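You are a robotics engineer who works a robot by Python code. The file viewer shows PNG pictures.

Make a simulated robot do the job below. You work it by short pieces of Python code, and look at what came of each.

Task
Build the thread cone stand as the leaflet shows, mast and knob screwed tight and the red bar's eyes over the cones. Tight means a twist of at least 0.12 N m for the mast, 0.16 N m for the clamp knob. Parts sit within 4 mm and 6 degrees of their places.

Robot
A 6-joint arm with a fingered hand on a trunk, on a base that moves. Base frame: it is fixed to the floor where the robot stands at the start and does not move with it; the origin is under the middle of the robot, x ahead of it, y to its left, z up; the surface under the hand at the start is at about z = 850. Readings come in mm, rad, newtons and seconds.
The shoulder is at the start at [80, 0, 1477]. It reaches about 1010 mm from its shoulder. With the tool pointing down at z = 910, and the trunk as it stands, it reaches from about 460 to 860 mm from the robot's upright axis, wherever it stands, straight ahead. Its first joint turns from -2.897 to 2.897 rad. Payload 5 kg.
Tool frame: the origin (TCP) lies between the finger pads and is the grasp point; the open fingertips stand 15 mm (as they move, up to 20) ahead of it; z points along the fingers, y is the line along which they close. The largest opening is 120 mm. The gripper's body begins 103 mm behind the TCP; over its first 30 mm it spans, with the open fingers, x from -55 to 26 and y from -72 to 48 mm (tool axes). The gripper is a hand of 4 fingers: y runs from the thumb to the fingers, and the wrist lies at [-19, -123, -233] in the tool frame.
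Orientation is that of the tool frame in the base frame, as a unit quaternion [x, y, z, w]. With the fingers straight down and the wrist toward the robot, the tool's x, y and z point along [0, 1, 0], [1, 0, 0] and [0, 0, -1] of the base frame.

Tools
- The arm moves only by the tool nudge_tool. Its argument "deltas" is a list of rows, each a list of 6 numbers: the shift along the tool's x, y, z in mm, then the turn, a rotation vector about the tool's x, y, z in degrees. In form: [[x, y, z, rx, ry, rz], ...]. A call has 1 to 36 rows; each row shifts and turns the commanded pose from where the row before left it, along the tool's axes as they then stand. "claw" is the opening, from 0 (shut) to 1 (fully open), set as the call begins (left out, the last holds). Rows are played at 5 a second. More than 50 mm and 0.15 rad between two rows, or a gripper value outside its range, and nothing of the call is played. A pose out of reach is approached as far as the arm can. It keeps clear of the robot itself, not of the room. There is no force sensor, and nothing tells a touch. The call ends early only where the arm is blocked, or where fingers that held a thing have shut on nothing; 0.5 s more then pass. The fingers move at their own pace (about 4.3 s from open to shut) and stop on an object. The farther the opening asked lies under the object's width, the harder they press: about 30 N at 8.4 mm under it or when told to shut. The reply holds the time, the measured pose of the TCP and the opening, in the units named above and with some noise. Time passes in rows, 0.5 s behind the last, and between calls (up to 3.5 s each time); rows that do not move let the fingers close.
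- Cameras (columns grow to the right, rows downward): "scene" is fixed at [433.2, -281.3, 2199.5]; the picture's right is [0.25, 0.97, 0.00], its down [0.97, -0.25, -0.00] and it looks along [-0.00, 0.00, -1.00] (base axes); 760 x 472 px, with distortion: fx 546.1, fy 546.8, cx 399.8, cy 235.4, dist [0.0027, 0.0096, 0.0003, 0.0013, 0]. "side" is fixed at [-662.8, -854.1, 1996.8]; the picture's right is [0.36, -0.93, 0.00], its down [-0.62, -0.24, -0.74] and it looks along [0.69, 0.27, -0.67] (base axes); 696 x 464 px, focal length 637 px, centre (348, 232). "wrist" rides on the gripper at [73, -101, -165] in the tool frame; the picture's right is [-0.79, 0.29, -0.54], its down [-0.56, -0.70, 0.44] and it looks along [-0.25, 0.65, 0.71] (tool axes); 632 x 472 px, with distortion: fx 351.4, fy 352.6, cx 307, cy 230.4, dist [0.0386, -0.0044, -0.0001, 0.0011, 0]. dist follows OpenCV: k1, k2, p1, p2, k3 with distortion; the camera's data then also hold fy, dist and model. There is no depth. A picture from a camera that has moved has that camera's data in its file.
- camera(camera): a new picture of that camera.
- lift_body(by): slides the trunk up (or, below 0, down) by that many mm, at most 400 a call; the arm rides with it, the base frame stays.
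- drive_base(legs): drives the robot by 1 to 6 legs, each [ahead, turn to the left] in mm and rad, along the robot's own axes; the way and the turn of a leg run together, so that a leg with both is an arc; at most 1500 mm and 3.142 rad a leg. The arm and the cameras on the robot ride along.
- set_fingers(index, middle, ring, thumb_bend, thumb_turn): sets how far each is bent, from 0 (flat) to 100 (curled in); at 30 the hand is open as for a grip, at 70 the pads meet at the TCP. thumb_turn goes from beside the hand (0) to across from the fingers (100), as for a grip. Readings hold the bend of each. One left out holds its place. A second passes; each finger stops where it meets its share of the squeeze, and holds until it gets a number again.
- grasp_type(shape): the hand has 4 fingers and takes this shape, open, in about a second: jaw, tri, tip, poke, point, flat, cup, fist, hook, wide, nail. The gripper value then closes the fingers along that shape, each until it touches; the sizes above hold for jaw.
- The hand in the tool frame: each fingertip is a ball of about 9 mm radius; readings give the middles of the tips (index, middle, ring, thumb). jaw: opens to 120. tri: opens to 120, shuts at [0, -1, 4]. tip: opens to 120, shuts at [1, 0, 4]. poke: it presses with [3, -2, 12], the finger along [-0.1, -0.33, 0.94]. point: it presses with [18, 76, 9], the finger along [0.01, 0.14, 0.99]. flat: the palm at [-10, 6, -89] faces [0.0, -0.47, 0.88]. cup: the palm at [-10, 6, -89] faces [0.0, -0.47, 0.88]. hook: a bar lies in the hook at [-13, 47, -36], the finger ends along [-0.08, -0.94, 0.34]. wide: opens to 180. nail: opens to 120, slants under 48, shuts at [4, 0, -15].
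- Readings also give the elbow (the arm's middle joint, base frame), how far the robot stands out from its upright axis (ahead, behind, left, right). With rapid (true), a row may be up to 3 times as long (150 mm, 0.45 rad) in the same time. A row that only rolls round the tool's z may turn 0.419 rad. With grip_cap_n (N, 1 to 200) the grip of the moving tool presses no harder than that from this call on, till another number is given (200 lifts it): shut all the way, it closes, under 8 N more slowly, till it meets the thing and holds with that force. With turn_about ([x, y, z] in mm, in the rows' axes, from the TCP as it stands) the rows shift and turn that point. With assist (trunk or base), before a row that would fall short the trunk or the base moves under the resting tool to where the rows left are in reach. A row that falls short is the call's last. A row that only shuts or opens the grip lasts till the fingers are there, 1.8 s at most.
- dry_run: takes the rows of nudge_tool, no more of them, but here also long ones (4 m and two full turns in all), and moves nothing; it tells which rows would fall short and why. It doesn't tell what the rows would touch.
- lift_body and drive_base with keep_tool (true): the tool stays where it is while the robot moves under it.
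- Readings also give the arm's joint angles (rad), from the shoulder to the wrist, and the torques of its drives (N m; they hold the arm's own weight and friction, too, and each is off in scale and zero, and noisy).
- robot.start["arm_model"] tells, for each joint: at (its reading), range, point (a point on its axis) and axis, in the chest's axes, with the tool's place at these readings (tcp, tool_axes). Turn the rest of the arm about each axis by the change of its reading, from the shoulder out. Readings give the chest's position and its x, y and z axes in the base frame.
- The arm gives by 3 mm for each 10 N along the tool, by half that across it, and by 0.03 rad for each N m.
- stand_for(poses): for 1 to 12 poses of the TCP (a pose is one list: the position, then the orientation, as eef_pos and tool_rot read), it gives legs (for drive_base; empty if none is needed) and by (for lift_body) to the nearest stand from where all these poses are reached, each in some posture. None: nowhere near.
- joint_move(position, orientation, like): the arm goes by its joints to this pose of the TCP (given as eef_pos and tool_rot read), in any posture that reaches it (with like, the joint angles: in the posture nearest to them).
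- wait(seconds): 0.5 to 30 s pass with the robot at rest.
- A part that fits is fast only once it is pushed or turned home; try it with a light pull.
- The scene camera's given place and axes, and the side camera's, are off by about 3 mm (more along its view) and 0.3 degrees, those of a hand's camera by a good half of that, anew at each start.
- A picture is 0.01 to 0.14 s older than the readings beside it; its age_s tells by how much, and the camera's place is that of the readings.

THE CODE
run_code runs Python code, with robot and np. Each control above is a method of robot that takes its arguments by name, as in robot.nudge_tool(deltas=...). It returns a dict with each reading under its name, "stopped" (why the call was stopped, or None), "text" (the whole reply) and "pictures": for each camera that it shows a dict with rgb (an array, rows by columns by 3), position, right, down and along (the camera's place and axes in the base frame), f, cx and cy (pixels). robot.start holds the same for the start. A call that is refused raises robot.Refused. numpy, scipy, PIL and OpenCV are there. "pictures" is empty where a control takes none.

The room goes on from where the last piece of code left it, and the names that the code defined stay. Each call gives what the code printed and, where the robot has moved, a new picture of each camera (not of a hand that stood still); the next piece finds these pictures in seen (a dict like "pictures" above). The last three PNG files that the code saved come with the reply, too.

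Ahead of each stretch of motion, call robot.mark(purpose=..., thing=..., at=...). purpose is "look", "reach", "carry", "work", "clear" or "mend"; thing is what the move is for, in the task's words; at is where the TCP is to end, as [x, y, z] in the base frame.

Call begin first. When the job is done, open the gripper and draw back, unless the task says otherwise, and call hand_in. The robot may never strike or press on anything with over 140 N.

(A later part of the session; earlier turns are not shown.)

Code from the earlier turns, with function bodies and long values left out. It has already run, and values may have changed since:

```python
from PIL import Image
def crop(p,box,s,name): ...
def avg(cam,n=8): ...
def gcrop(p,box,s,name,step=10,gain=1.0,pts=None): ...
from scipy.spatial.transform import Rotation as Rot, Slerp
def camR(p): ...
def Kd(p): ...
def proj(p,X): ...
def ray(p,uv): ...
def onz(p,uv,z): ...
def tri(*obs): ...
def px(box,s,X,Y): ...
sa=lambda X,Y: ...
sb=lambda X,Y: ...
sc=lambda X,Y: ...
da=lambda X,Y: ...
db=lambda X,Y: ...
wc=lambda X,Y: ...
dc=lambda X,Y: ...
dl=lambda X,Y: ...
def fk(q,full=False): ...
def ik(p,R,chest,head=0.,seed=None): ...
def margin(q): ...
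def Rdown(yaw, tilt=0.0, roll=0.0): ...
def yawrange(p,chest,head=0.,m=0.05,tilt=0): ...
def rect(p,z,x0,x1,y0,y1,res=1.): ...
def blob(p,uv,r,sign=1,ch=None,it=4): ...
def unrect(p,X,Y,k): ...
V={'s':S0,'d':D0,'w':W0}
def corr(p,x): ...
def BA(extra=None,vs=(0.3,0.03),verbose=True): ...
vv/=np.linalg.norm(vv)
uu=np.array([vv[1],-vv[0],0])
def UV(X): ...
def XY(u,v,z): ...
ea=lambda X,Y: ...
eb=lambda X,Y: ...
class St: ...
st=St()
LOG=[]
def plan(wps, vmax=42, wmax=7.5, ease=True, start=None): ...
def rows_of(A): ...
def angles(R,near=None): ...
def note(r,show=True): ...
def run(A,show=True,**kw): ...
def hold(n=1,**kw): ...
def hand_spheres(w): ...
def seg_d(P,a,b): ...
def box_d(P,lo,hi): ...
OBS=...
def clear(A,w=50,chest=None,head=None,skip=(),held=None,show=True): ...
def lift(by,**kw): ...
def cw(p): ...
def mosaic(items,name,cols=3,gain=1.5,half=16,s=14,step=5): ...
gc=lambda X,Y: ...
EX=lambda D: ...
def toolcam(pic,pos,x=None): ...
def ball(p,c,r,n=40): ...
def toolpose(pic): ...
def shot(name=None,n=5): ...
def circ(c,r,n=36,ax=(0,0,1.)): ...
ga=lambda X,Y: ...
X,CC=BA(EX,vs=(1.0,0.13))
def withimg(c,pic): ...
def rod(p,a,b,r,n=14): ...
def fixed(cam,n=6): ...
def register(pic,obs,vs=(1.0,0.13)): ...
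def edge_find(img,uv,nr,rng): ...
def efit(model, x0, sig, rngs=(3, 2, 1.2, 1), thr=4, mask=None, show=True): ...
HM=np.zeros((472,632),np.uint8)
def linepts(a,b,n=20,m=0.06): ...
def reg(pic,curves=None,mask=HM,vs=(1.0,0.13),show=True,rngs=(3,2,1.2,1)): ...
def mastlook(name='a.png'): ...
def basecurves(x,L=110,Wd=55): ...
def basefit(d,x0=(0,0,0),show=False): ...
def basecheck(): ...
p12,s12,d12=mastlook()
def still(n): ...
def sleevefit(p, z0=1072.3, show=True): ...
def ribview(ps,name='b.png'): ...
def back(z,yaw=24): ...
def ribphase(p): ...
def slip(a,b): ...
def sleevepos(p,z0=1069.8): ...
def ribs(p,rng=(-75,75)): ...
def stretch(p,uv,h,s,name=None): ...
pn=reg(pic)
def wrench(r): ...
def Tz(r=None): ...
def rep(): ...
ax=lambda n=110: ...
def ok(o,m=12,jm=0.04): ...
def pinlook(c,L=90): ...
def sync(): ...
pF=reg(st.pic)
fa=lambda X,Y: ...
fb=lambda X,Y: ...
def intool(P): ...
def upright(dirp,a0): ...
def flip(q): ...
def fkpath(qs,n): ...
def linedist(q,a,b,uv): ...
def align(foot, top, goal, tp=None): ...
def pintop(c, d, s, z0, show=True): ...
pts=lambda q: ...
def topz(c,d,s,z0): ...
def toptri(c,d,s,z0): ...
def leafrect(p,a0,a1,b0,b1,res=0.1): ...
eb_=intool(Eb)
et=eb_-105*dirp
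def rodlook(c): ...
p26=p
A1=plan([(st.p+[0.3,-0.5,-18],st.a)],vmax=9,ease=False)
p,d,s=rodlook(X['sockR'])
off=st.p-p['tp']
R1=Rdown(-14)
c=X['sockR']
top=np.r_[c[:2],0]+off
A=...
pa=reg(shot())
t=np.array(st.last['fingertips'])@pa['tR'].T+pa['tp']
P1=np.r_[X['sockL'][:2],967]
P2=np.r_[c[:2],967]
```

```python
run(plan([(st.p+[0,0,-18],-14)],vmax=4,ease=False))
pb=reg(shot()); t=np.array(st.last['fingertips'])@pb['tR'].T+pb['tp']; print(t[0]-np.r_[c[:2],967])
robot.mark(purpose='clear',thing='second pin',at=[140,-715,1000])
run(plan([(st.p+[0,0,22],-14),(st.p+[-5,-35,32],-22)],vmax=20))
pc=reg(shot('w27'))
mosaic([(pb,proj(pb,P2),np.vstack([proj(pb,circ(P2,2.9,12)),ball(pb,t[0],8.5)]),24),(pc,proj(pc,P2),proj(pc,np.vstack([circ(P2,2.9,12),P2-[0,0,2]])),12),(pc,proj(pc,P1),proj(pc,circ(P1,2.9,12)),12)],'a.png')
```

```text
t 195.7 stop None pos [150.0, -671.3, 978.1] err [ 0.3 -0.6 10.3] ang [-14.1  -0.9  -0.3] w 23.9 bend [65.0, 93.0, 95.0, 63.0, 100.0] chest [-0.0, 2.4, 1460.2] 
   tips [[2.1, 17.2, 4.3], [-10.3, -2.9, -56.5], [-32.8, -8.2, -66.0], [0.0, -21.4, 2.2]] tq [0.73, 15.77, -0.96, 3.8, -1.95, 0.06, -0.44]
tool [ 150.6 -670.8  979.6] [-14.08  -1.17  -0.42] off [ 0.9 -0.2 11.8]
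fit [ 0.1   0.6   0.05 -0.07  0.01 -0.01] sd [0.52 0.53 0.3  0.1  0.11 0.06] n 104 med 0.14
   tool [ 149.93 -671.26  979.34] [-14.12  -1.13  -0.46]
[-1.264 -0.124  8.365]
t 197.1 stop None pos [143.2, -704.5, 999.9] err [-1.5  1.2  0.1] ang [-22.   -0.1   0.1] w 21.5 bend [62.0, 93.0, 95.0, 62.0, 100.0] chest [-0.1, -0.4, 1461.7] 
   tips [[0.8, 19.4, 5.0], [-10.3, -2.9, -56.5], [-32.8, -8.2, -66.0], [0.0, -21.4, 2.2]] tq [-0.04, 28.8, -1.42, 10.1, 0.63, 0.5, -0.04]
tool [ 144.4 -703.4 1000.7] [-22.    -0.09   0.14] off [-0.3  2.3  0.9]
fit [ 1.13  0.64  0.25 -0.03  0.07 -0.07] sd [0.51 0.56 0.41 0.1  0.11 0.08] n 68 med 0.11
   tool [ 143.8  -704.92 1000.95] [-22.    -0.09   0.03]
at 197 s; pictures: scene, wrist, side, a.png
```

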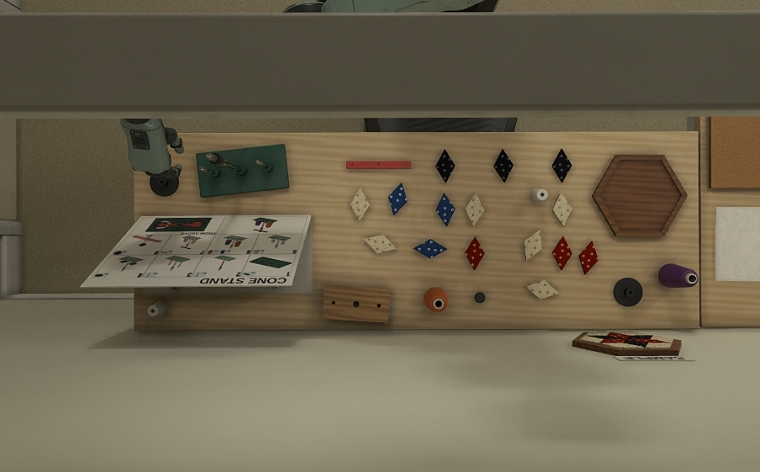

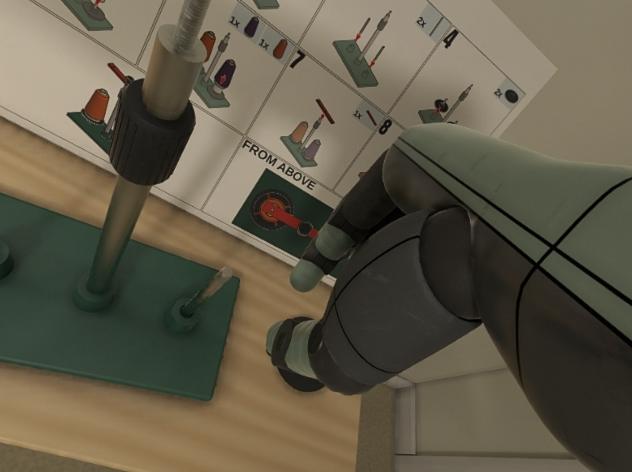

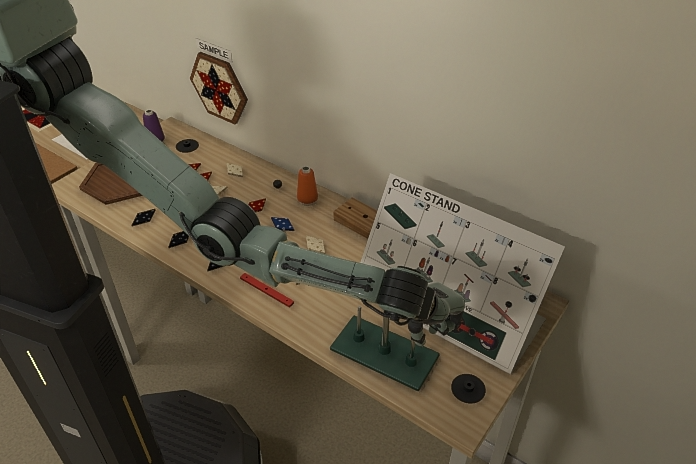

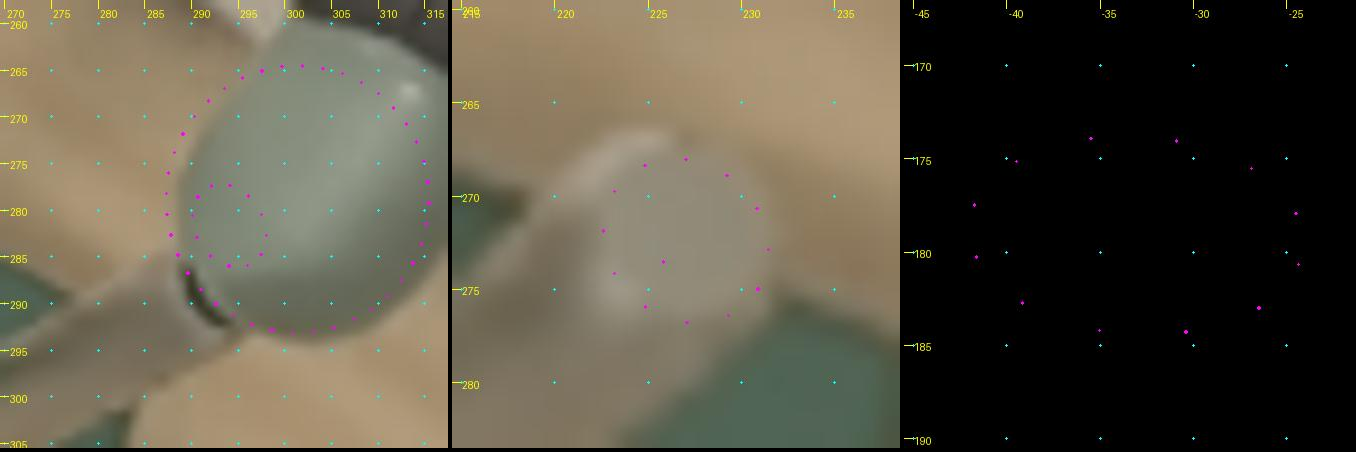

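```python
OBS['pin2']=(np.r_[X['sockR'][:2],882],np.r_[X['sockR'][:2],964],4)
print(np.array([l[2]['stands out'] for l in LOG]).min(0))
def arcpts(c,r,p,a,b,n=30):
    dv=(p['position']-c)[:2]; t=np.arctan2(dv[1],dv[0])+np.radians(np.linspace(a,b,n)); return np.c_[c[0]+r*np.cos(t),c[1]+r*np.sin(t),np.full(n,c[2])]
views=[p12,reg(V['w20'],show=False),pF,p26,pn]
def dmodel(x):
    out=[]
    for q in views:
        c=np.r_[x[:2],x[2]]; cp=np.r_[x[:2],x[3]]
        out+=[(q,proj(q,circ(c,x[4],24))),(q,proj(q,arcpts(c,x[5],q,-90,90))),(q,proj(q,arcpts(cp,x[5],q,-70,70))),(q,proj(q,arcpts(cp,x[6],q,100,260,40))),(q,proj(q,arcpts(np.r_[x[:2],x[7]],x[6],q,-70,70,40)))]
    return out
xd=efit(dmodel,[154.3,-805.3,866.7,854.3,4.5,10.5,35.5,851.3],np.array([2,2,2,2,1,1,1,2.]),mask=HM)
mosaic([(q,proj(q,X['disc1']),np.vstack([m[1] for m in dmodel(xd) if m[0] is q]),46) for q in views[:4]],'a.png',gain=2,cols=4)
D27=fixed('side'); S27=fixed('scene')
g=[[300*np.cos(a),300*np.sin(a),z] for a in np.radians(np.arange(0,360,5)) for z in (0,250)]
gcrop(D27,(0,180,600,464),2.6,'b.png',gain=2,step=40,pts=proj(D27,g))
gcrop(S27,(0,0,760,340),2.2,'c.png',gain=2,step=40,pts=proj(S27,g))
```

```text
[296. 296. 338. 362.]
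fit [ 154.3  -804.35  866.11  854.22    4.31   11.07   35.86  851.14] sd [0.04 0.05 0.1  0.11 0.05 0.05 0.05 0.13] n 673 med 0.12
at 197 s; pictures: a.png, b.png, c.png
```

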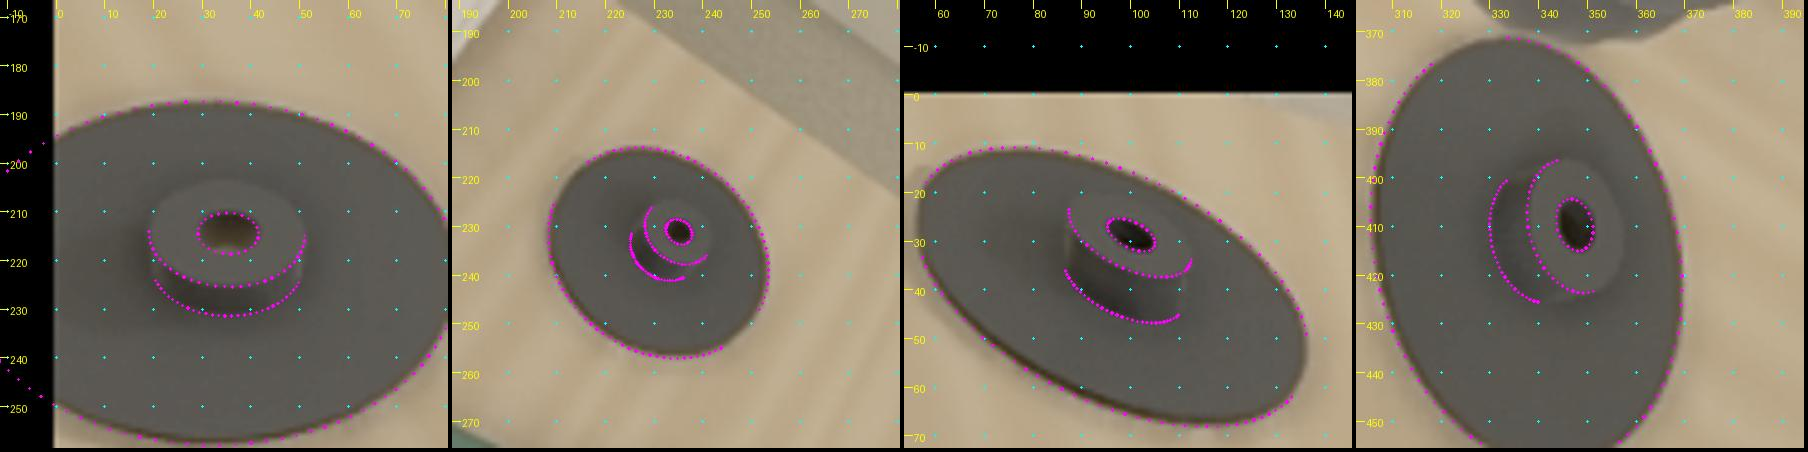

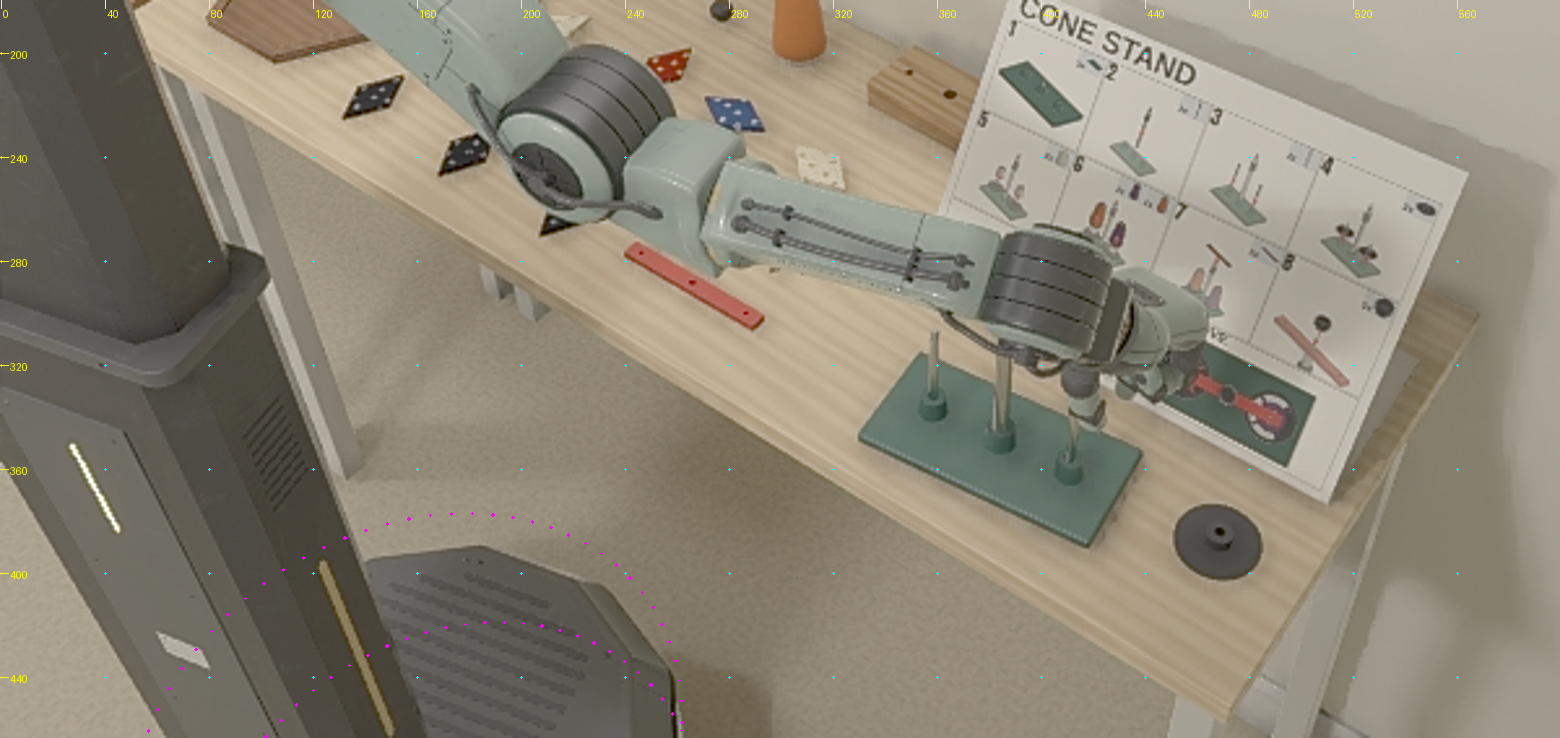

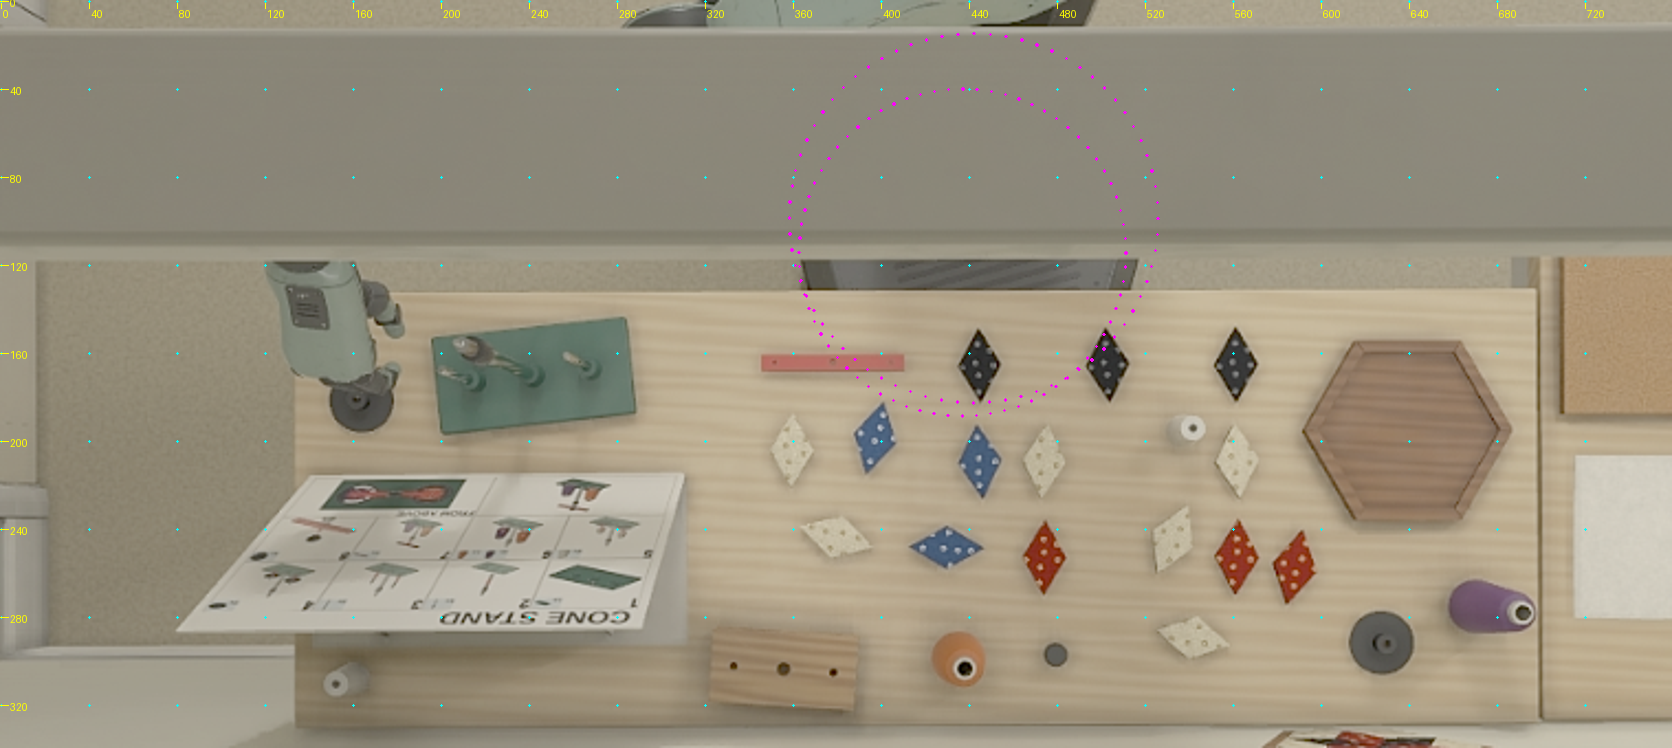

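```python
X['disc1']=np.array([154.3,-804.35,866.1]); X['disc2'][2]=866.1
OBS['purple']=([697.4,340.1,875],[697.4,340.1,942],27); OBS['orange']=([605,-230.5,875],[605,-230.5,942],27); OBS['hold2']=([425.5,79.8,860],[425.5,79.8,882],17)
robot.mark(purpose='reach',thing='first disc',at=[712.5,233.5,868])
note(robot.grasp_type(shape='tri'))
A=plan([(XY(385,-650,1040),-45),(XY(432,-590,1070),-75),(XY(435,-440,1065),-72),(XY(500,-200,1030),-50),(XY(545,120,990),-45),(XY(610,350,950),-48),(np.r_[X['disc2'][:2]+[0,-1],905],-50)],vmax=40)
o=clear(A[:8],w=115); o2=clear(A[8:],w=70)
tx=robot.dry_run(deltas=rows_of(A))['text']; print(tx)
clear(np.array([np.r_[X['disc2'][:2],869,-50,0,0]]),w=42);
```

```text
t 198.0 stop None pos [143.2, -704.6, 999.4] err [-1.5  1.1 -0.4] ang [-21.9   0.    0. ] w 111.5 bend [32.0, 35.0, 95.0, 33.0, 98.0] chest [-0.1, -0.7, 1461.7] 
   tips [[10.6, 65.2, 5.2], [-11.5, 62.5, 5.8], [-32.8, -8.2, -66.0], [-1.0, -68.7, 2.5]] tq [-0.21, 28.53, -0.77, 11.06, 0.88, 0.39, -0.14]
8 rows {'jm': (0.51, 7, 4), 'leaf': (60.79, 7, 0), 'mast': (34.3, 5, 10), 'sleeve': (32.85, 5, 3), 'pin2': (56.49, 2, 3)}
27 rows {'jm': (0.27, 19, 4), 'wall': (24.06, 26, 4), 'table': (38.0, 26, 0), 'sample': (5.02, 26, 7), 'leaf': (32.95, 6, 4), 'orange': (65.84, 13, 0), 'purple': (29.88, 26, 10)}
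every row is in reach
fingertips at the last pose, as now bent (base frame): [[765.0, 189.0, 900.0], [750.0, 173.0, 901.0], [683.0, 218.0, 971.0], [670.0, 286.0, 903.0]]
1 rows {'jm': (0.62, 0, 4), 'wall': (32.29, 0, 4), 'table': (2.0, 0, 0), 'sample': (17.09, 0, 7), 'purple': (24.23, 0, 14)}
at 198 s; pictures: scene, wrist, side
```

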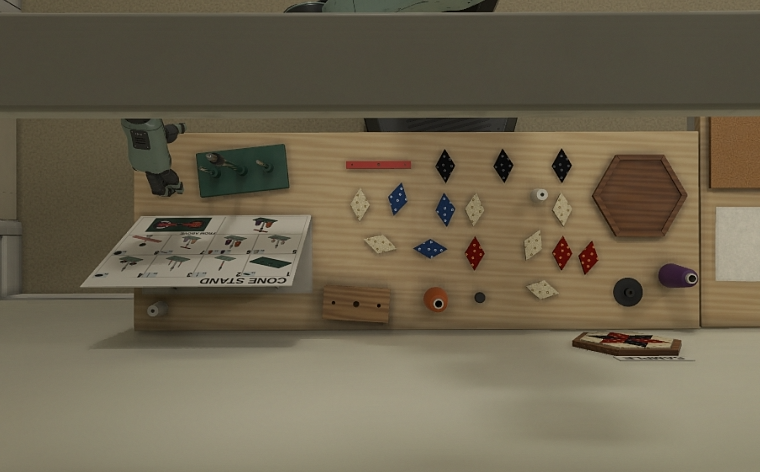

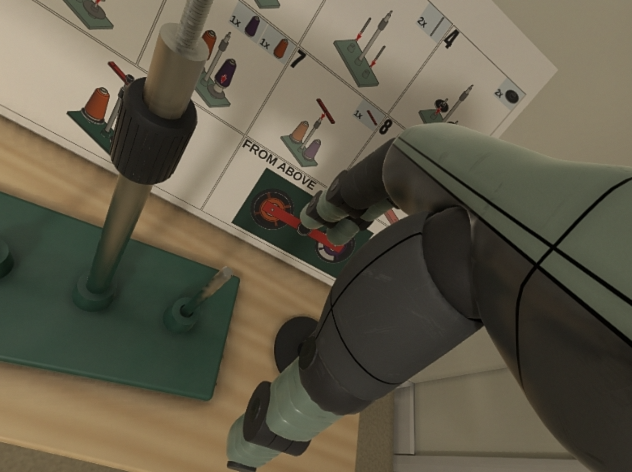

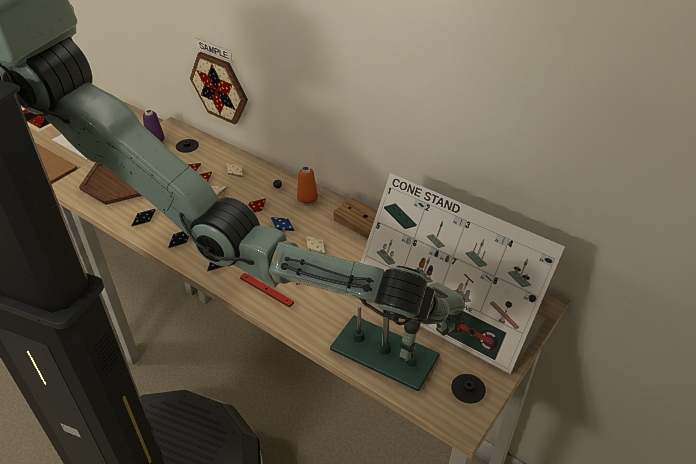

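```python
run(A,claw=0.35)
def discfit(p,c0,R0=np.eye(3),sig=(3,3,1,.01,.01),mask=None,hub=True,show=True,rngs=(5,3,2,1.2,1)):
    # c0: centre of hub top; free xyz and two tilts (deg)
    def model(x):
        Rr=Rot.from_rotvec(np.radians([x[3],x[4],0])).as_matrix(); c=c0+x[:3]
        T=lambda P:(P-c0)@Rr.T+c
        cs=[circ(c0,4.31,24),arcpts(c0,11.07,p,-90,90),arcpts(c0-[0,0,11.9],35.86,p,100,260,60),arcpts(c0-[0,0,15],35.86,p,-80,80,60)]
        if hub: cs.append(arcpts(c0-[0,0,11.9],11.07,p,-70,70))
        return [(p,proj(p,T(k))) for k in cs]
    x=efit(model,np.zeros(5),np.array(sig,float),mask=mask,rngs=rngs,show=show)
    return c0+x[:3],Rot.from_rotvec(np.radians([x[3],x[4],0])).apply([0,0,1.]),np.vstack([m[1] for m in model(x)])
p=cw(shot('w28'))
c,n,pts=discfit(p,X['disc2'],sig=(3,3,.01,.01,.01)); print(c,intool(c))
mosaic([(p,proj(p,c),pts,70)],'a.png',gain=2,s=24)
```

```text
t 205.6 stop None pos [714.2, 231.7, 904.6] err [ 1.7 -0.8 -0.4] ang [-49.9  -0.3   0. ] w 41.9 bend [56.0, 56.0, 95.0, 56.0, 100.0] chest [-0.0, -0.1, 1461.7] 
   tips [[11.5, 29.9, 5.4], [-12.5, 29.6, 4.5], [-32.8, -8.2, -66.0], [-0.4, -31.0, 2.7]] tq [-0.84, 25.48, -0.62, 10.41, -1.57, 0.4, -0.07]
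tool [715.1 233.4 905.6] [-49.98  -0.19   0.06] off [2.6 0.9 0.6]
fit [ 0.93 -0.06  0.   -0.   -0.  ] sd [0.04 0.04 0.01 0.01 0.01] n 188 med 0.24
[713.43  233.46  866.103] [-1.261 -1.274 39.456]
at 206 s; pictures: scene, wrist, side, a.png
```

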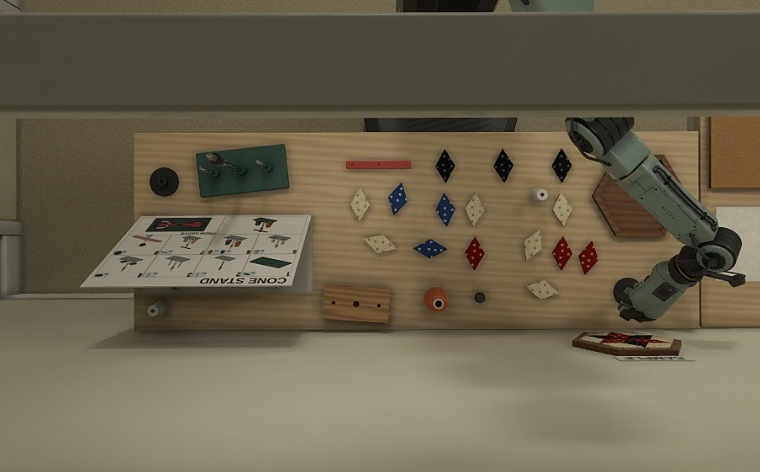

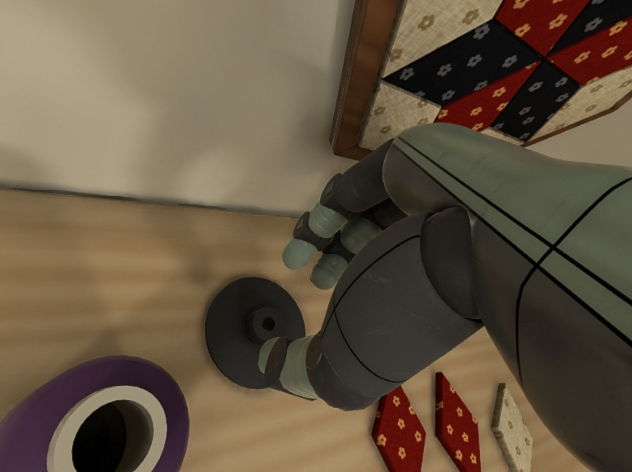

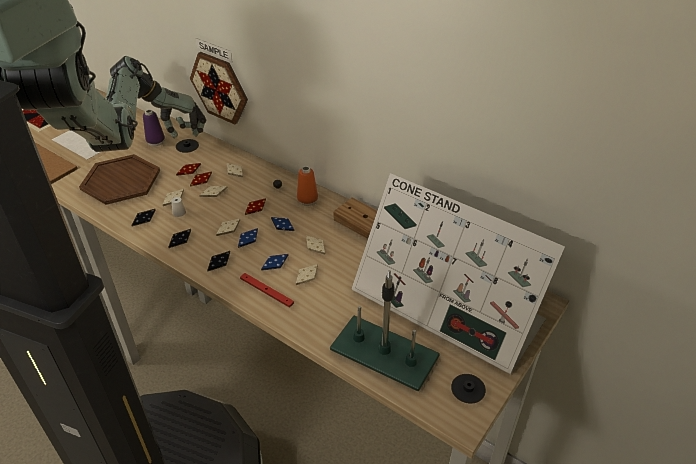

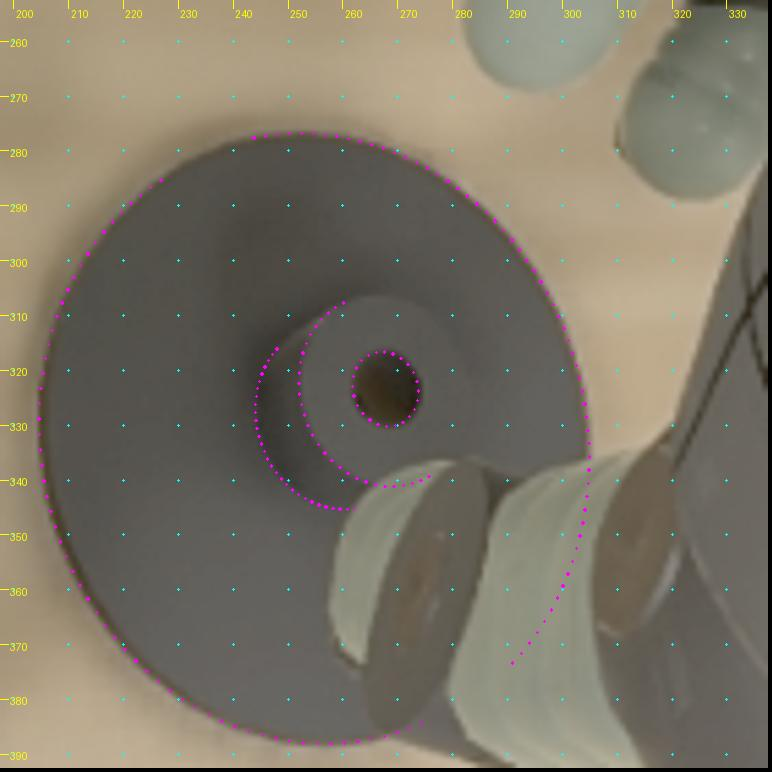

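```python
ag=np.array([-50,-3,0.]); Rg=Rdown(*ag)
tgt=np.r_[c[:2],867.2]-(Rg@[-0.3,1.2,4])*[1,1,0]
run(plan([(st.p+tgt-st.tp,ag)],vmax=16))
p=cw(shot())
c2,n,pts=discfit(p,c,sig=(3,3,1,.01,.01),mask=None); print(c2,intool(c2))
mosaic([(p,proj(p,c),pts,80)],'a.png',gain=2,s=24)
```

```text
t 206.8 stop None pos [710.8, 234.5, 867.9] err [0.6 0.6 1.3] ang [-50.3  -3.2   0.1] w 42.1 bend [56.0, 56.0, 95.0, 56.0, 100.0] chest [-0.6, -0.1, 1461.8] 
   tips [[11.5, 29.9, 5.4], [-12.5, 29.6, 4.5], [-32.8, -8.2, -66.0], [-0.4, -31.0, 2.7]] tq [-0.02, 23.81, -0.86, 9.53, -1.42, 0.02, -0.11]
tool [711.6 233.5 869. ] [-50.29  -3.16  -0.1 ] off [ 1.4 -0.4  2.4]
fit [-1.73 -0.62  0.81 -0.    0.  ] sd [0.06 0.16 0.22 0.01 0.01] n 134 med 0.12
[711.697 232.843 866.912] [-0.348  0.458  2.149]
at 207 s; pictures: scene, wrist, side, a.png
```

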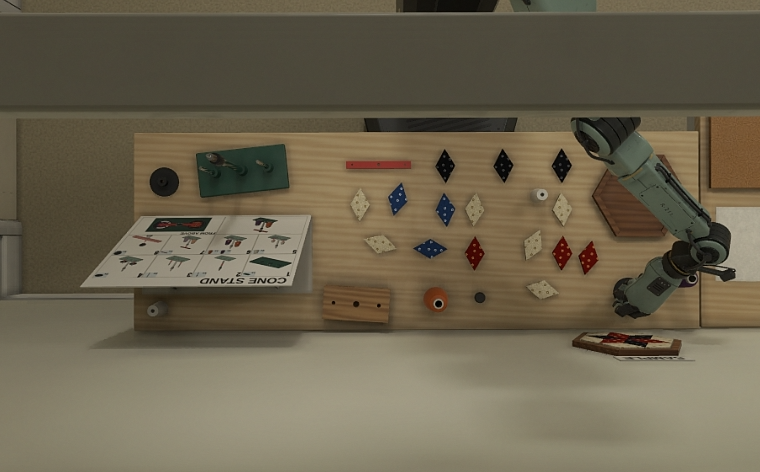

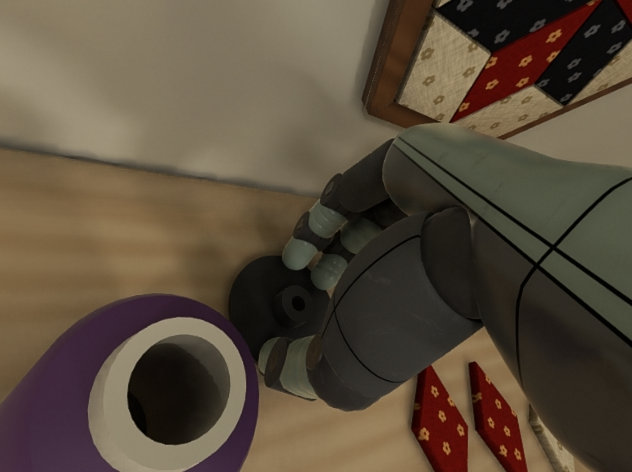

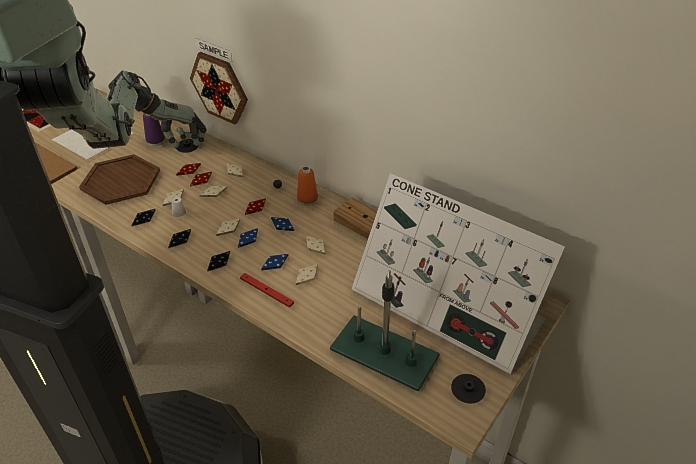

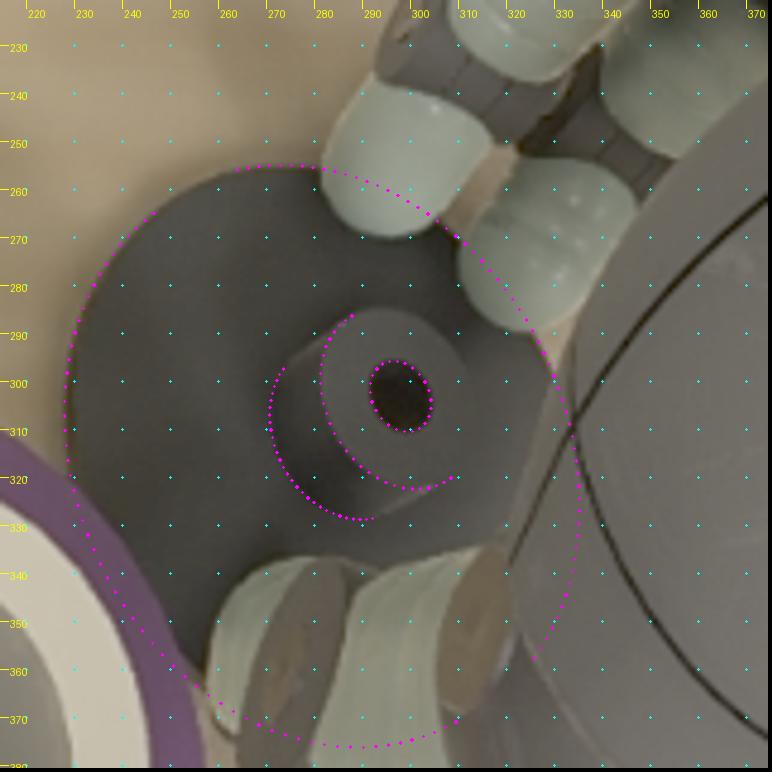

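```python
hold(1,claw=0,grip_cap_n=8)
p1=cw(shot())
robot.mark(purpose='carry',thing='first disc',at=[188,-544.6,900])
run(plan([(st.p+[0,0,14],st.a),(st.p-25*uu-15*vv+[0,0,30],st.a)],vmax=14))
p=cw(shot())
c3,n,pts=discfit(p,st.tp+st.tR@[-0.3,0.5,2.1],sig=(3,3,2,5,5),mask=None); print(intool(c3),st.tR.T@n)
mosaic([(p1,(295,305),[],80),(p,(295,305),pts,80)],'a.png',gain=2,s=24)
```

```text
t 208.5 stop None pos [710.6, 234.3, 867.6] err [0.4 0.4 1. ] ang [-50.3  -2.9   0. ] w 25.4 bend [63.0, 64.0, 98.0, 60.0, 100.0] chest [-0.5, -0.2, 1461.7] 
   tips [[10.7, 18.5, 3.6], [-12.5, 18.8, 4.2], [-33.2, -8.2, -71.6], [0.7, -24.9, 2.6]] tq [0.08, 24.04, -1.45, 8.31, -1.58, 0.15, -0.08]
tool [711.4 233.4 868.7] [-50.25  -3.09  -0.13] off [ 1.2 -0.4  2.1]
t 210.1 stop None pos [683.0, 226.6, 896.4] err [ 0.8  1.  -0.2] ang [-50.3  -3.   -0.1] w 25.3 bend [63.0, 64.0, 100.0, 60.0, 100.0] chest [-0.0, 0.0, 1461.7] 
   tips [[10.7, 18.5, 3.6], [-12.5, 18.8, 4.2], [-33.2, -5.9, -78.4], [0.7, -24.9, 2.6]] tq [-0.67, 24.25, -0.85, 10.67, -1.78, 0.32, 0.01]
tool [684.5 226.4 898.4] [-50.28  -3.29   0.  ] off [2.3 0.8 1.7]
fit [-1.57  2.73  9.08  3.98 -5.13] sd [0.09 0.18 0.29 0.23 0.24] n 98 med 0.29
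[ 0.233 -2.074 -7.144] [-0.113  0.053 -0.992]
at 210 s; pictures: scene, wrist, side, a.png
```

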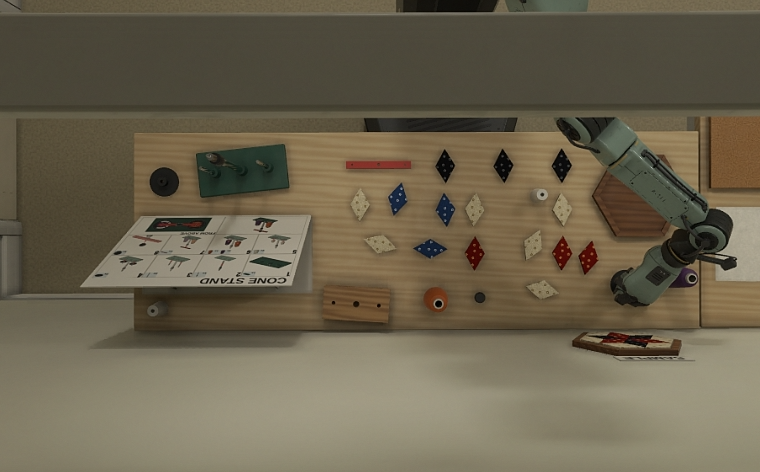

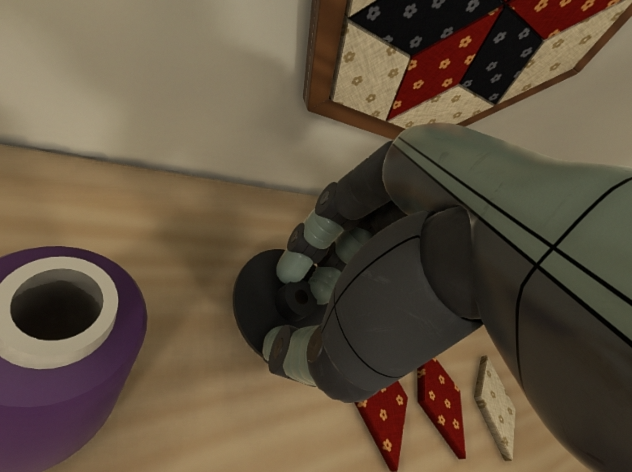

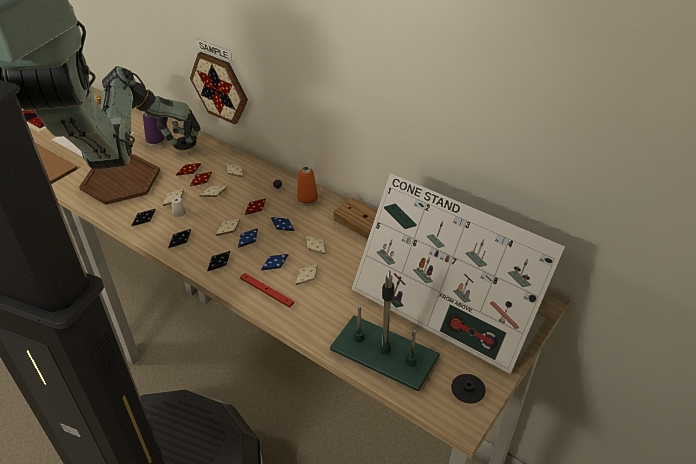

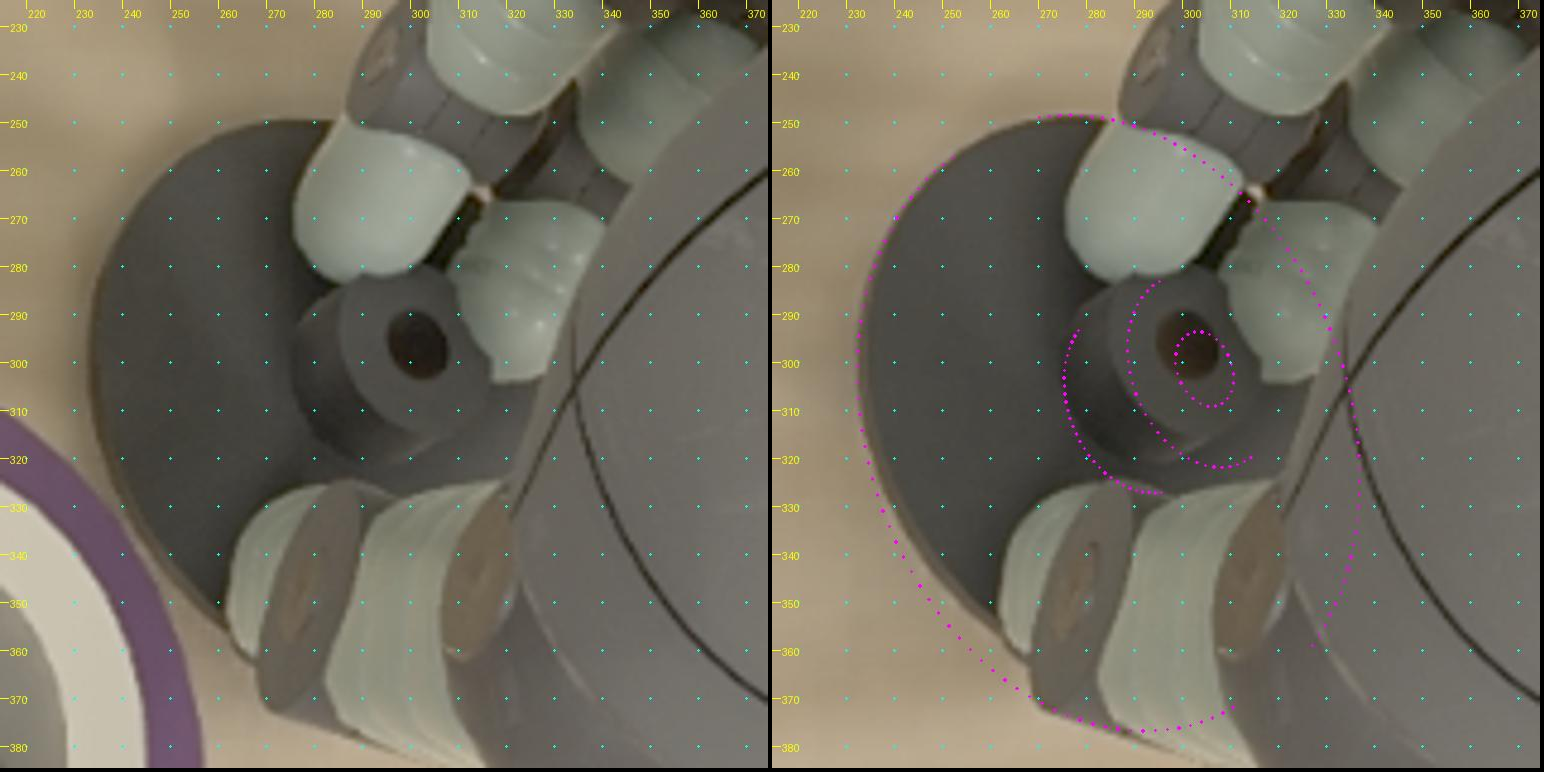

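```python
print(OBS)
p=shot('/tmp/w.png')
Image.fromarray(fixed('side')['rgb'].astype(np.uint8)).resize((1392,928),Image.BICUBIC).save('/tmp/side.png')
Image.fromarray(fixed('scene')['rgb'].astype(np.uint8)).resize((1520,944),Image.BICUBIC).save('/tmp/scene.png')
```

```text
{'orange': ([605, -230.5, 875], [605, -230.5, 942], 27), 'purple': ([697.4, 340.1, 875], [697.4, 340.1, 942], 27), 'hold2': ([425.5, 79.8, 860], [425.5, 79.8, 882], 17), 'mast': ([np.float64(178.34336540549631), np.float64(-609.0176966208144), 880], [np.float64(178.34336540549631), np.float64(-609.0176966208144), 1104], 6.5), 'sleeve': ([np.float64(178.34336540549631), np.float64(-609.0176966208144), 1038], [np.float64(178.34336540549631), np.float64(-609.0176966208144), 1061], 12), 'pin1': (array([ 188.043, -544.638,  882.   ]), array([ 188.043, -544.638,  964.   ]), 4), 'pin2': (array([ 168.453, -673.35 ,  882.   ]), array([ 168.453, -673.35 ,  964.   ]), 4)}
tool [684.5 226.4 898.4] [-50.28  -3.29   0.  ] off [2.3 0.8 1.7]
at 210 s; pictures: side.png, scene.png
```

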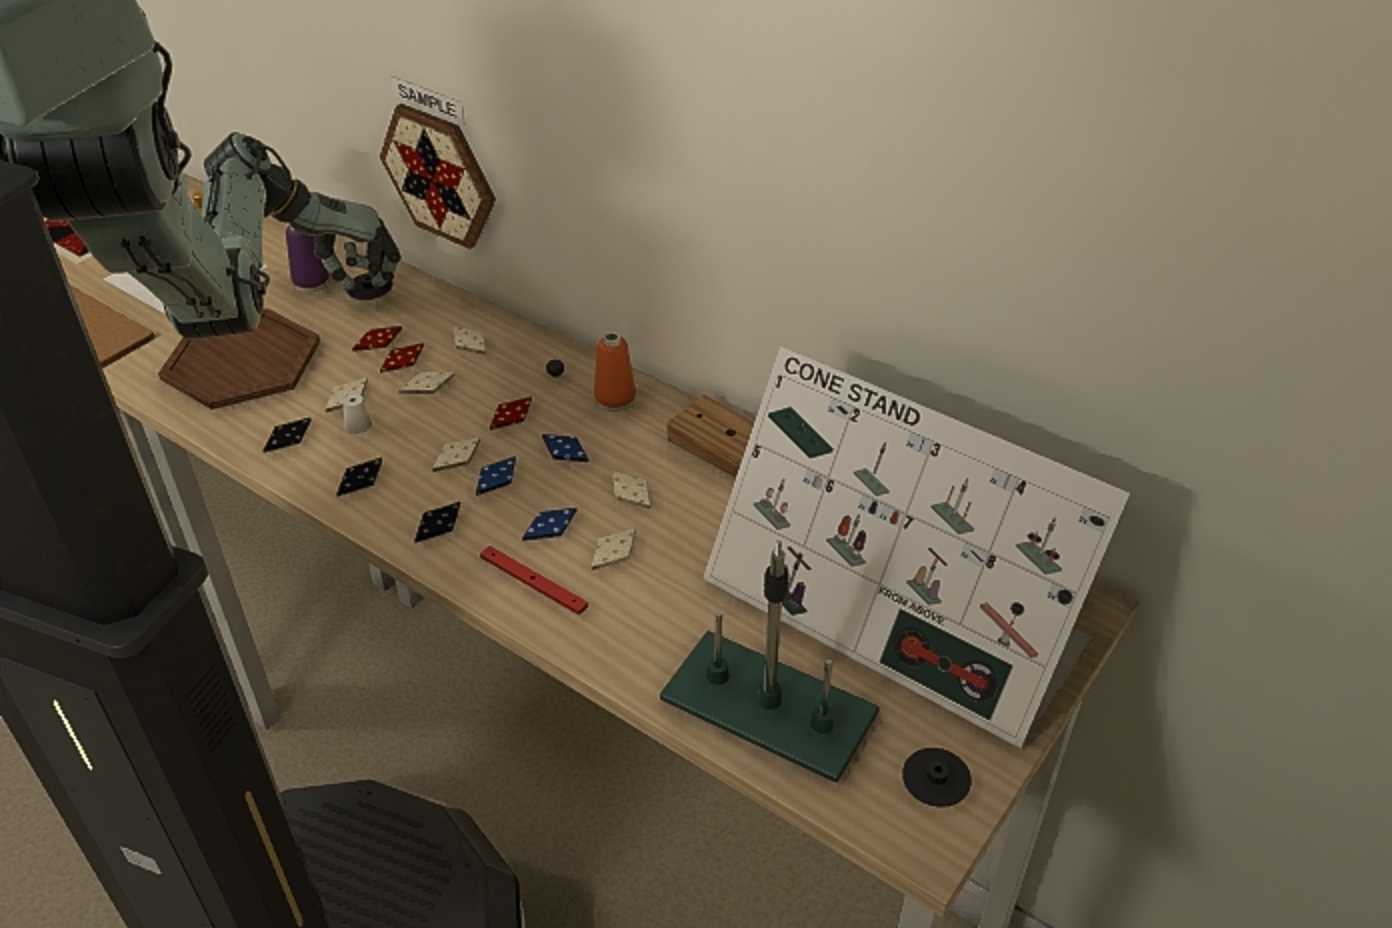

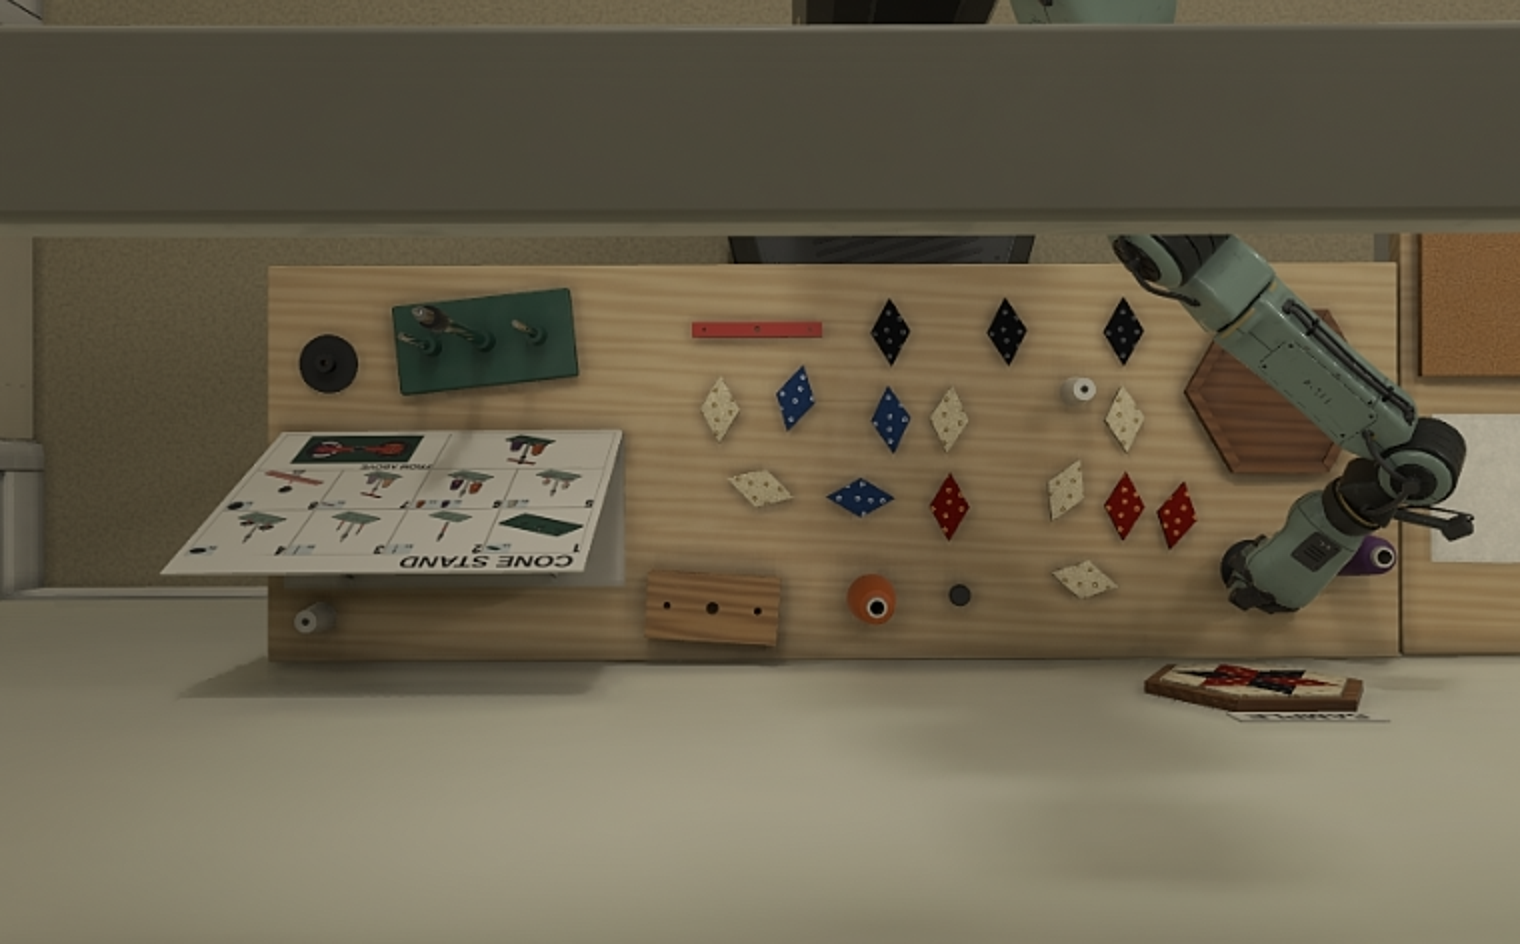

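```python
p=shot('d2held',n=12)
gcrop(p,(200,190,420,390),5,'/tmp/w.png',step=20,gain=2.0)
Image.fromarray(p['rgb']).resize((1264,944),Image.BICUBIC).save('/tmp/w0.png')
ps=fixed('side',12); print(proj(ps,st.tp))
gcrop(ps,(155,115,215,160),16,'/tmp/s.png',gain=2.0)
print(st.last['fingertips'],st.last['bend'])
```

```text
tool [684.5 226.4 898.4] [-50.28  -3.29   0.  ] off [2.3 0.8 1.7]
[181.342 138.2  ]
[[10.7, 18.5, 3.6], [-12.5, 18.8, 4.2], [-33.2, -5.9, -78.4], [0.7, -24.9, 2.6]] [63.0, 64.0, 100.0, 60.0, 100.0]
at 210 s; pictures: w.png, w0.png, s.png
```

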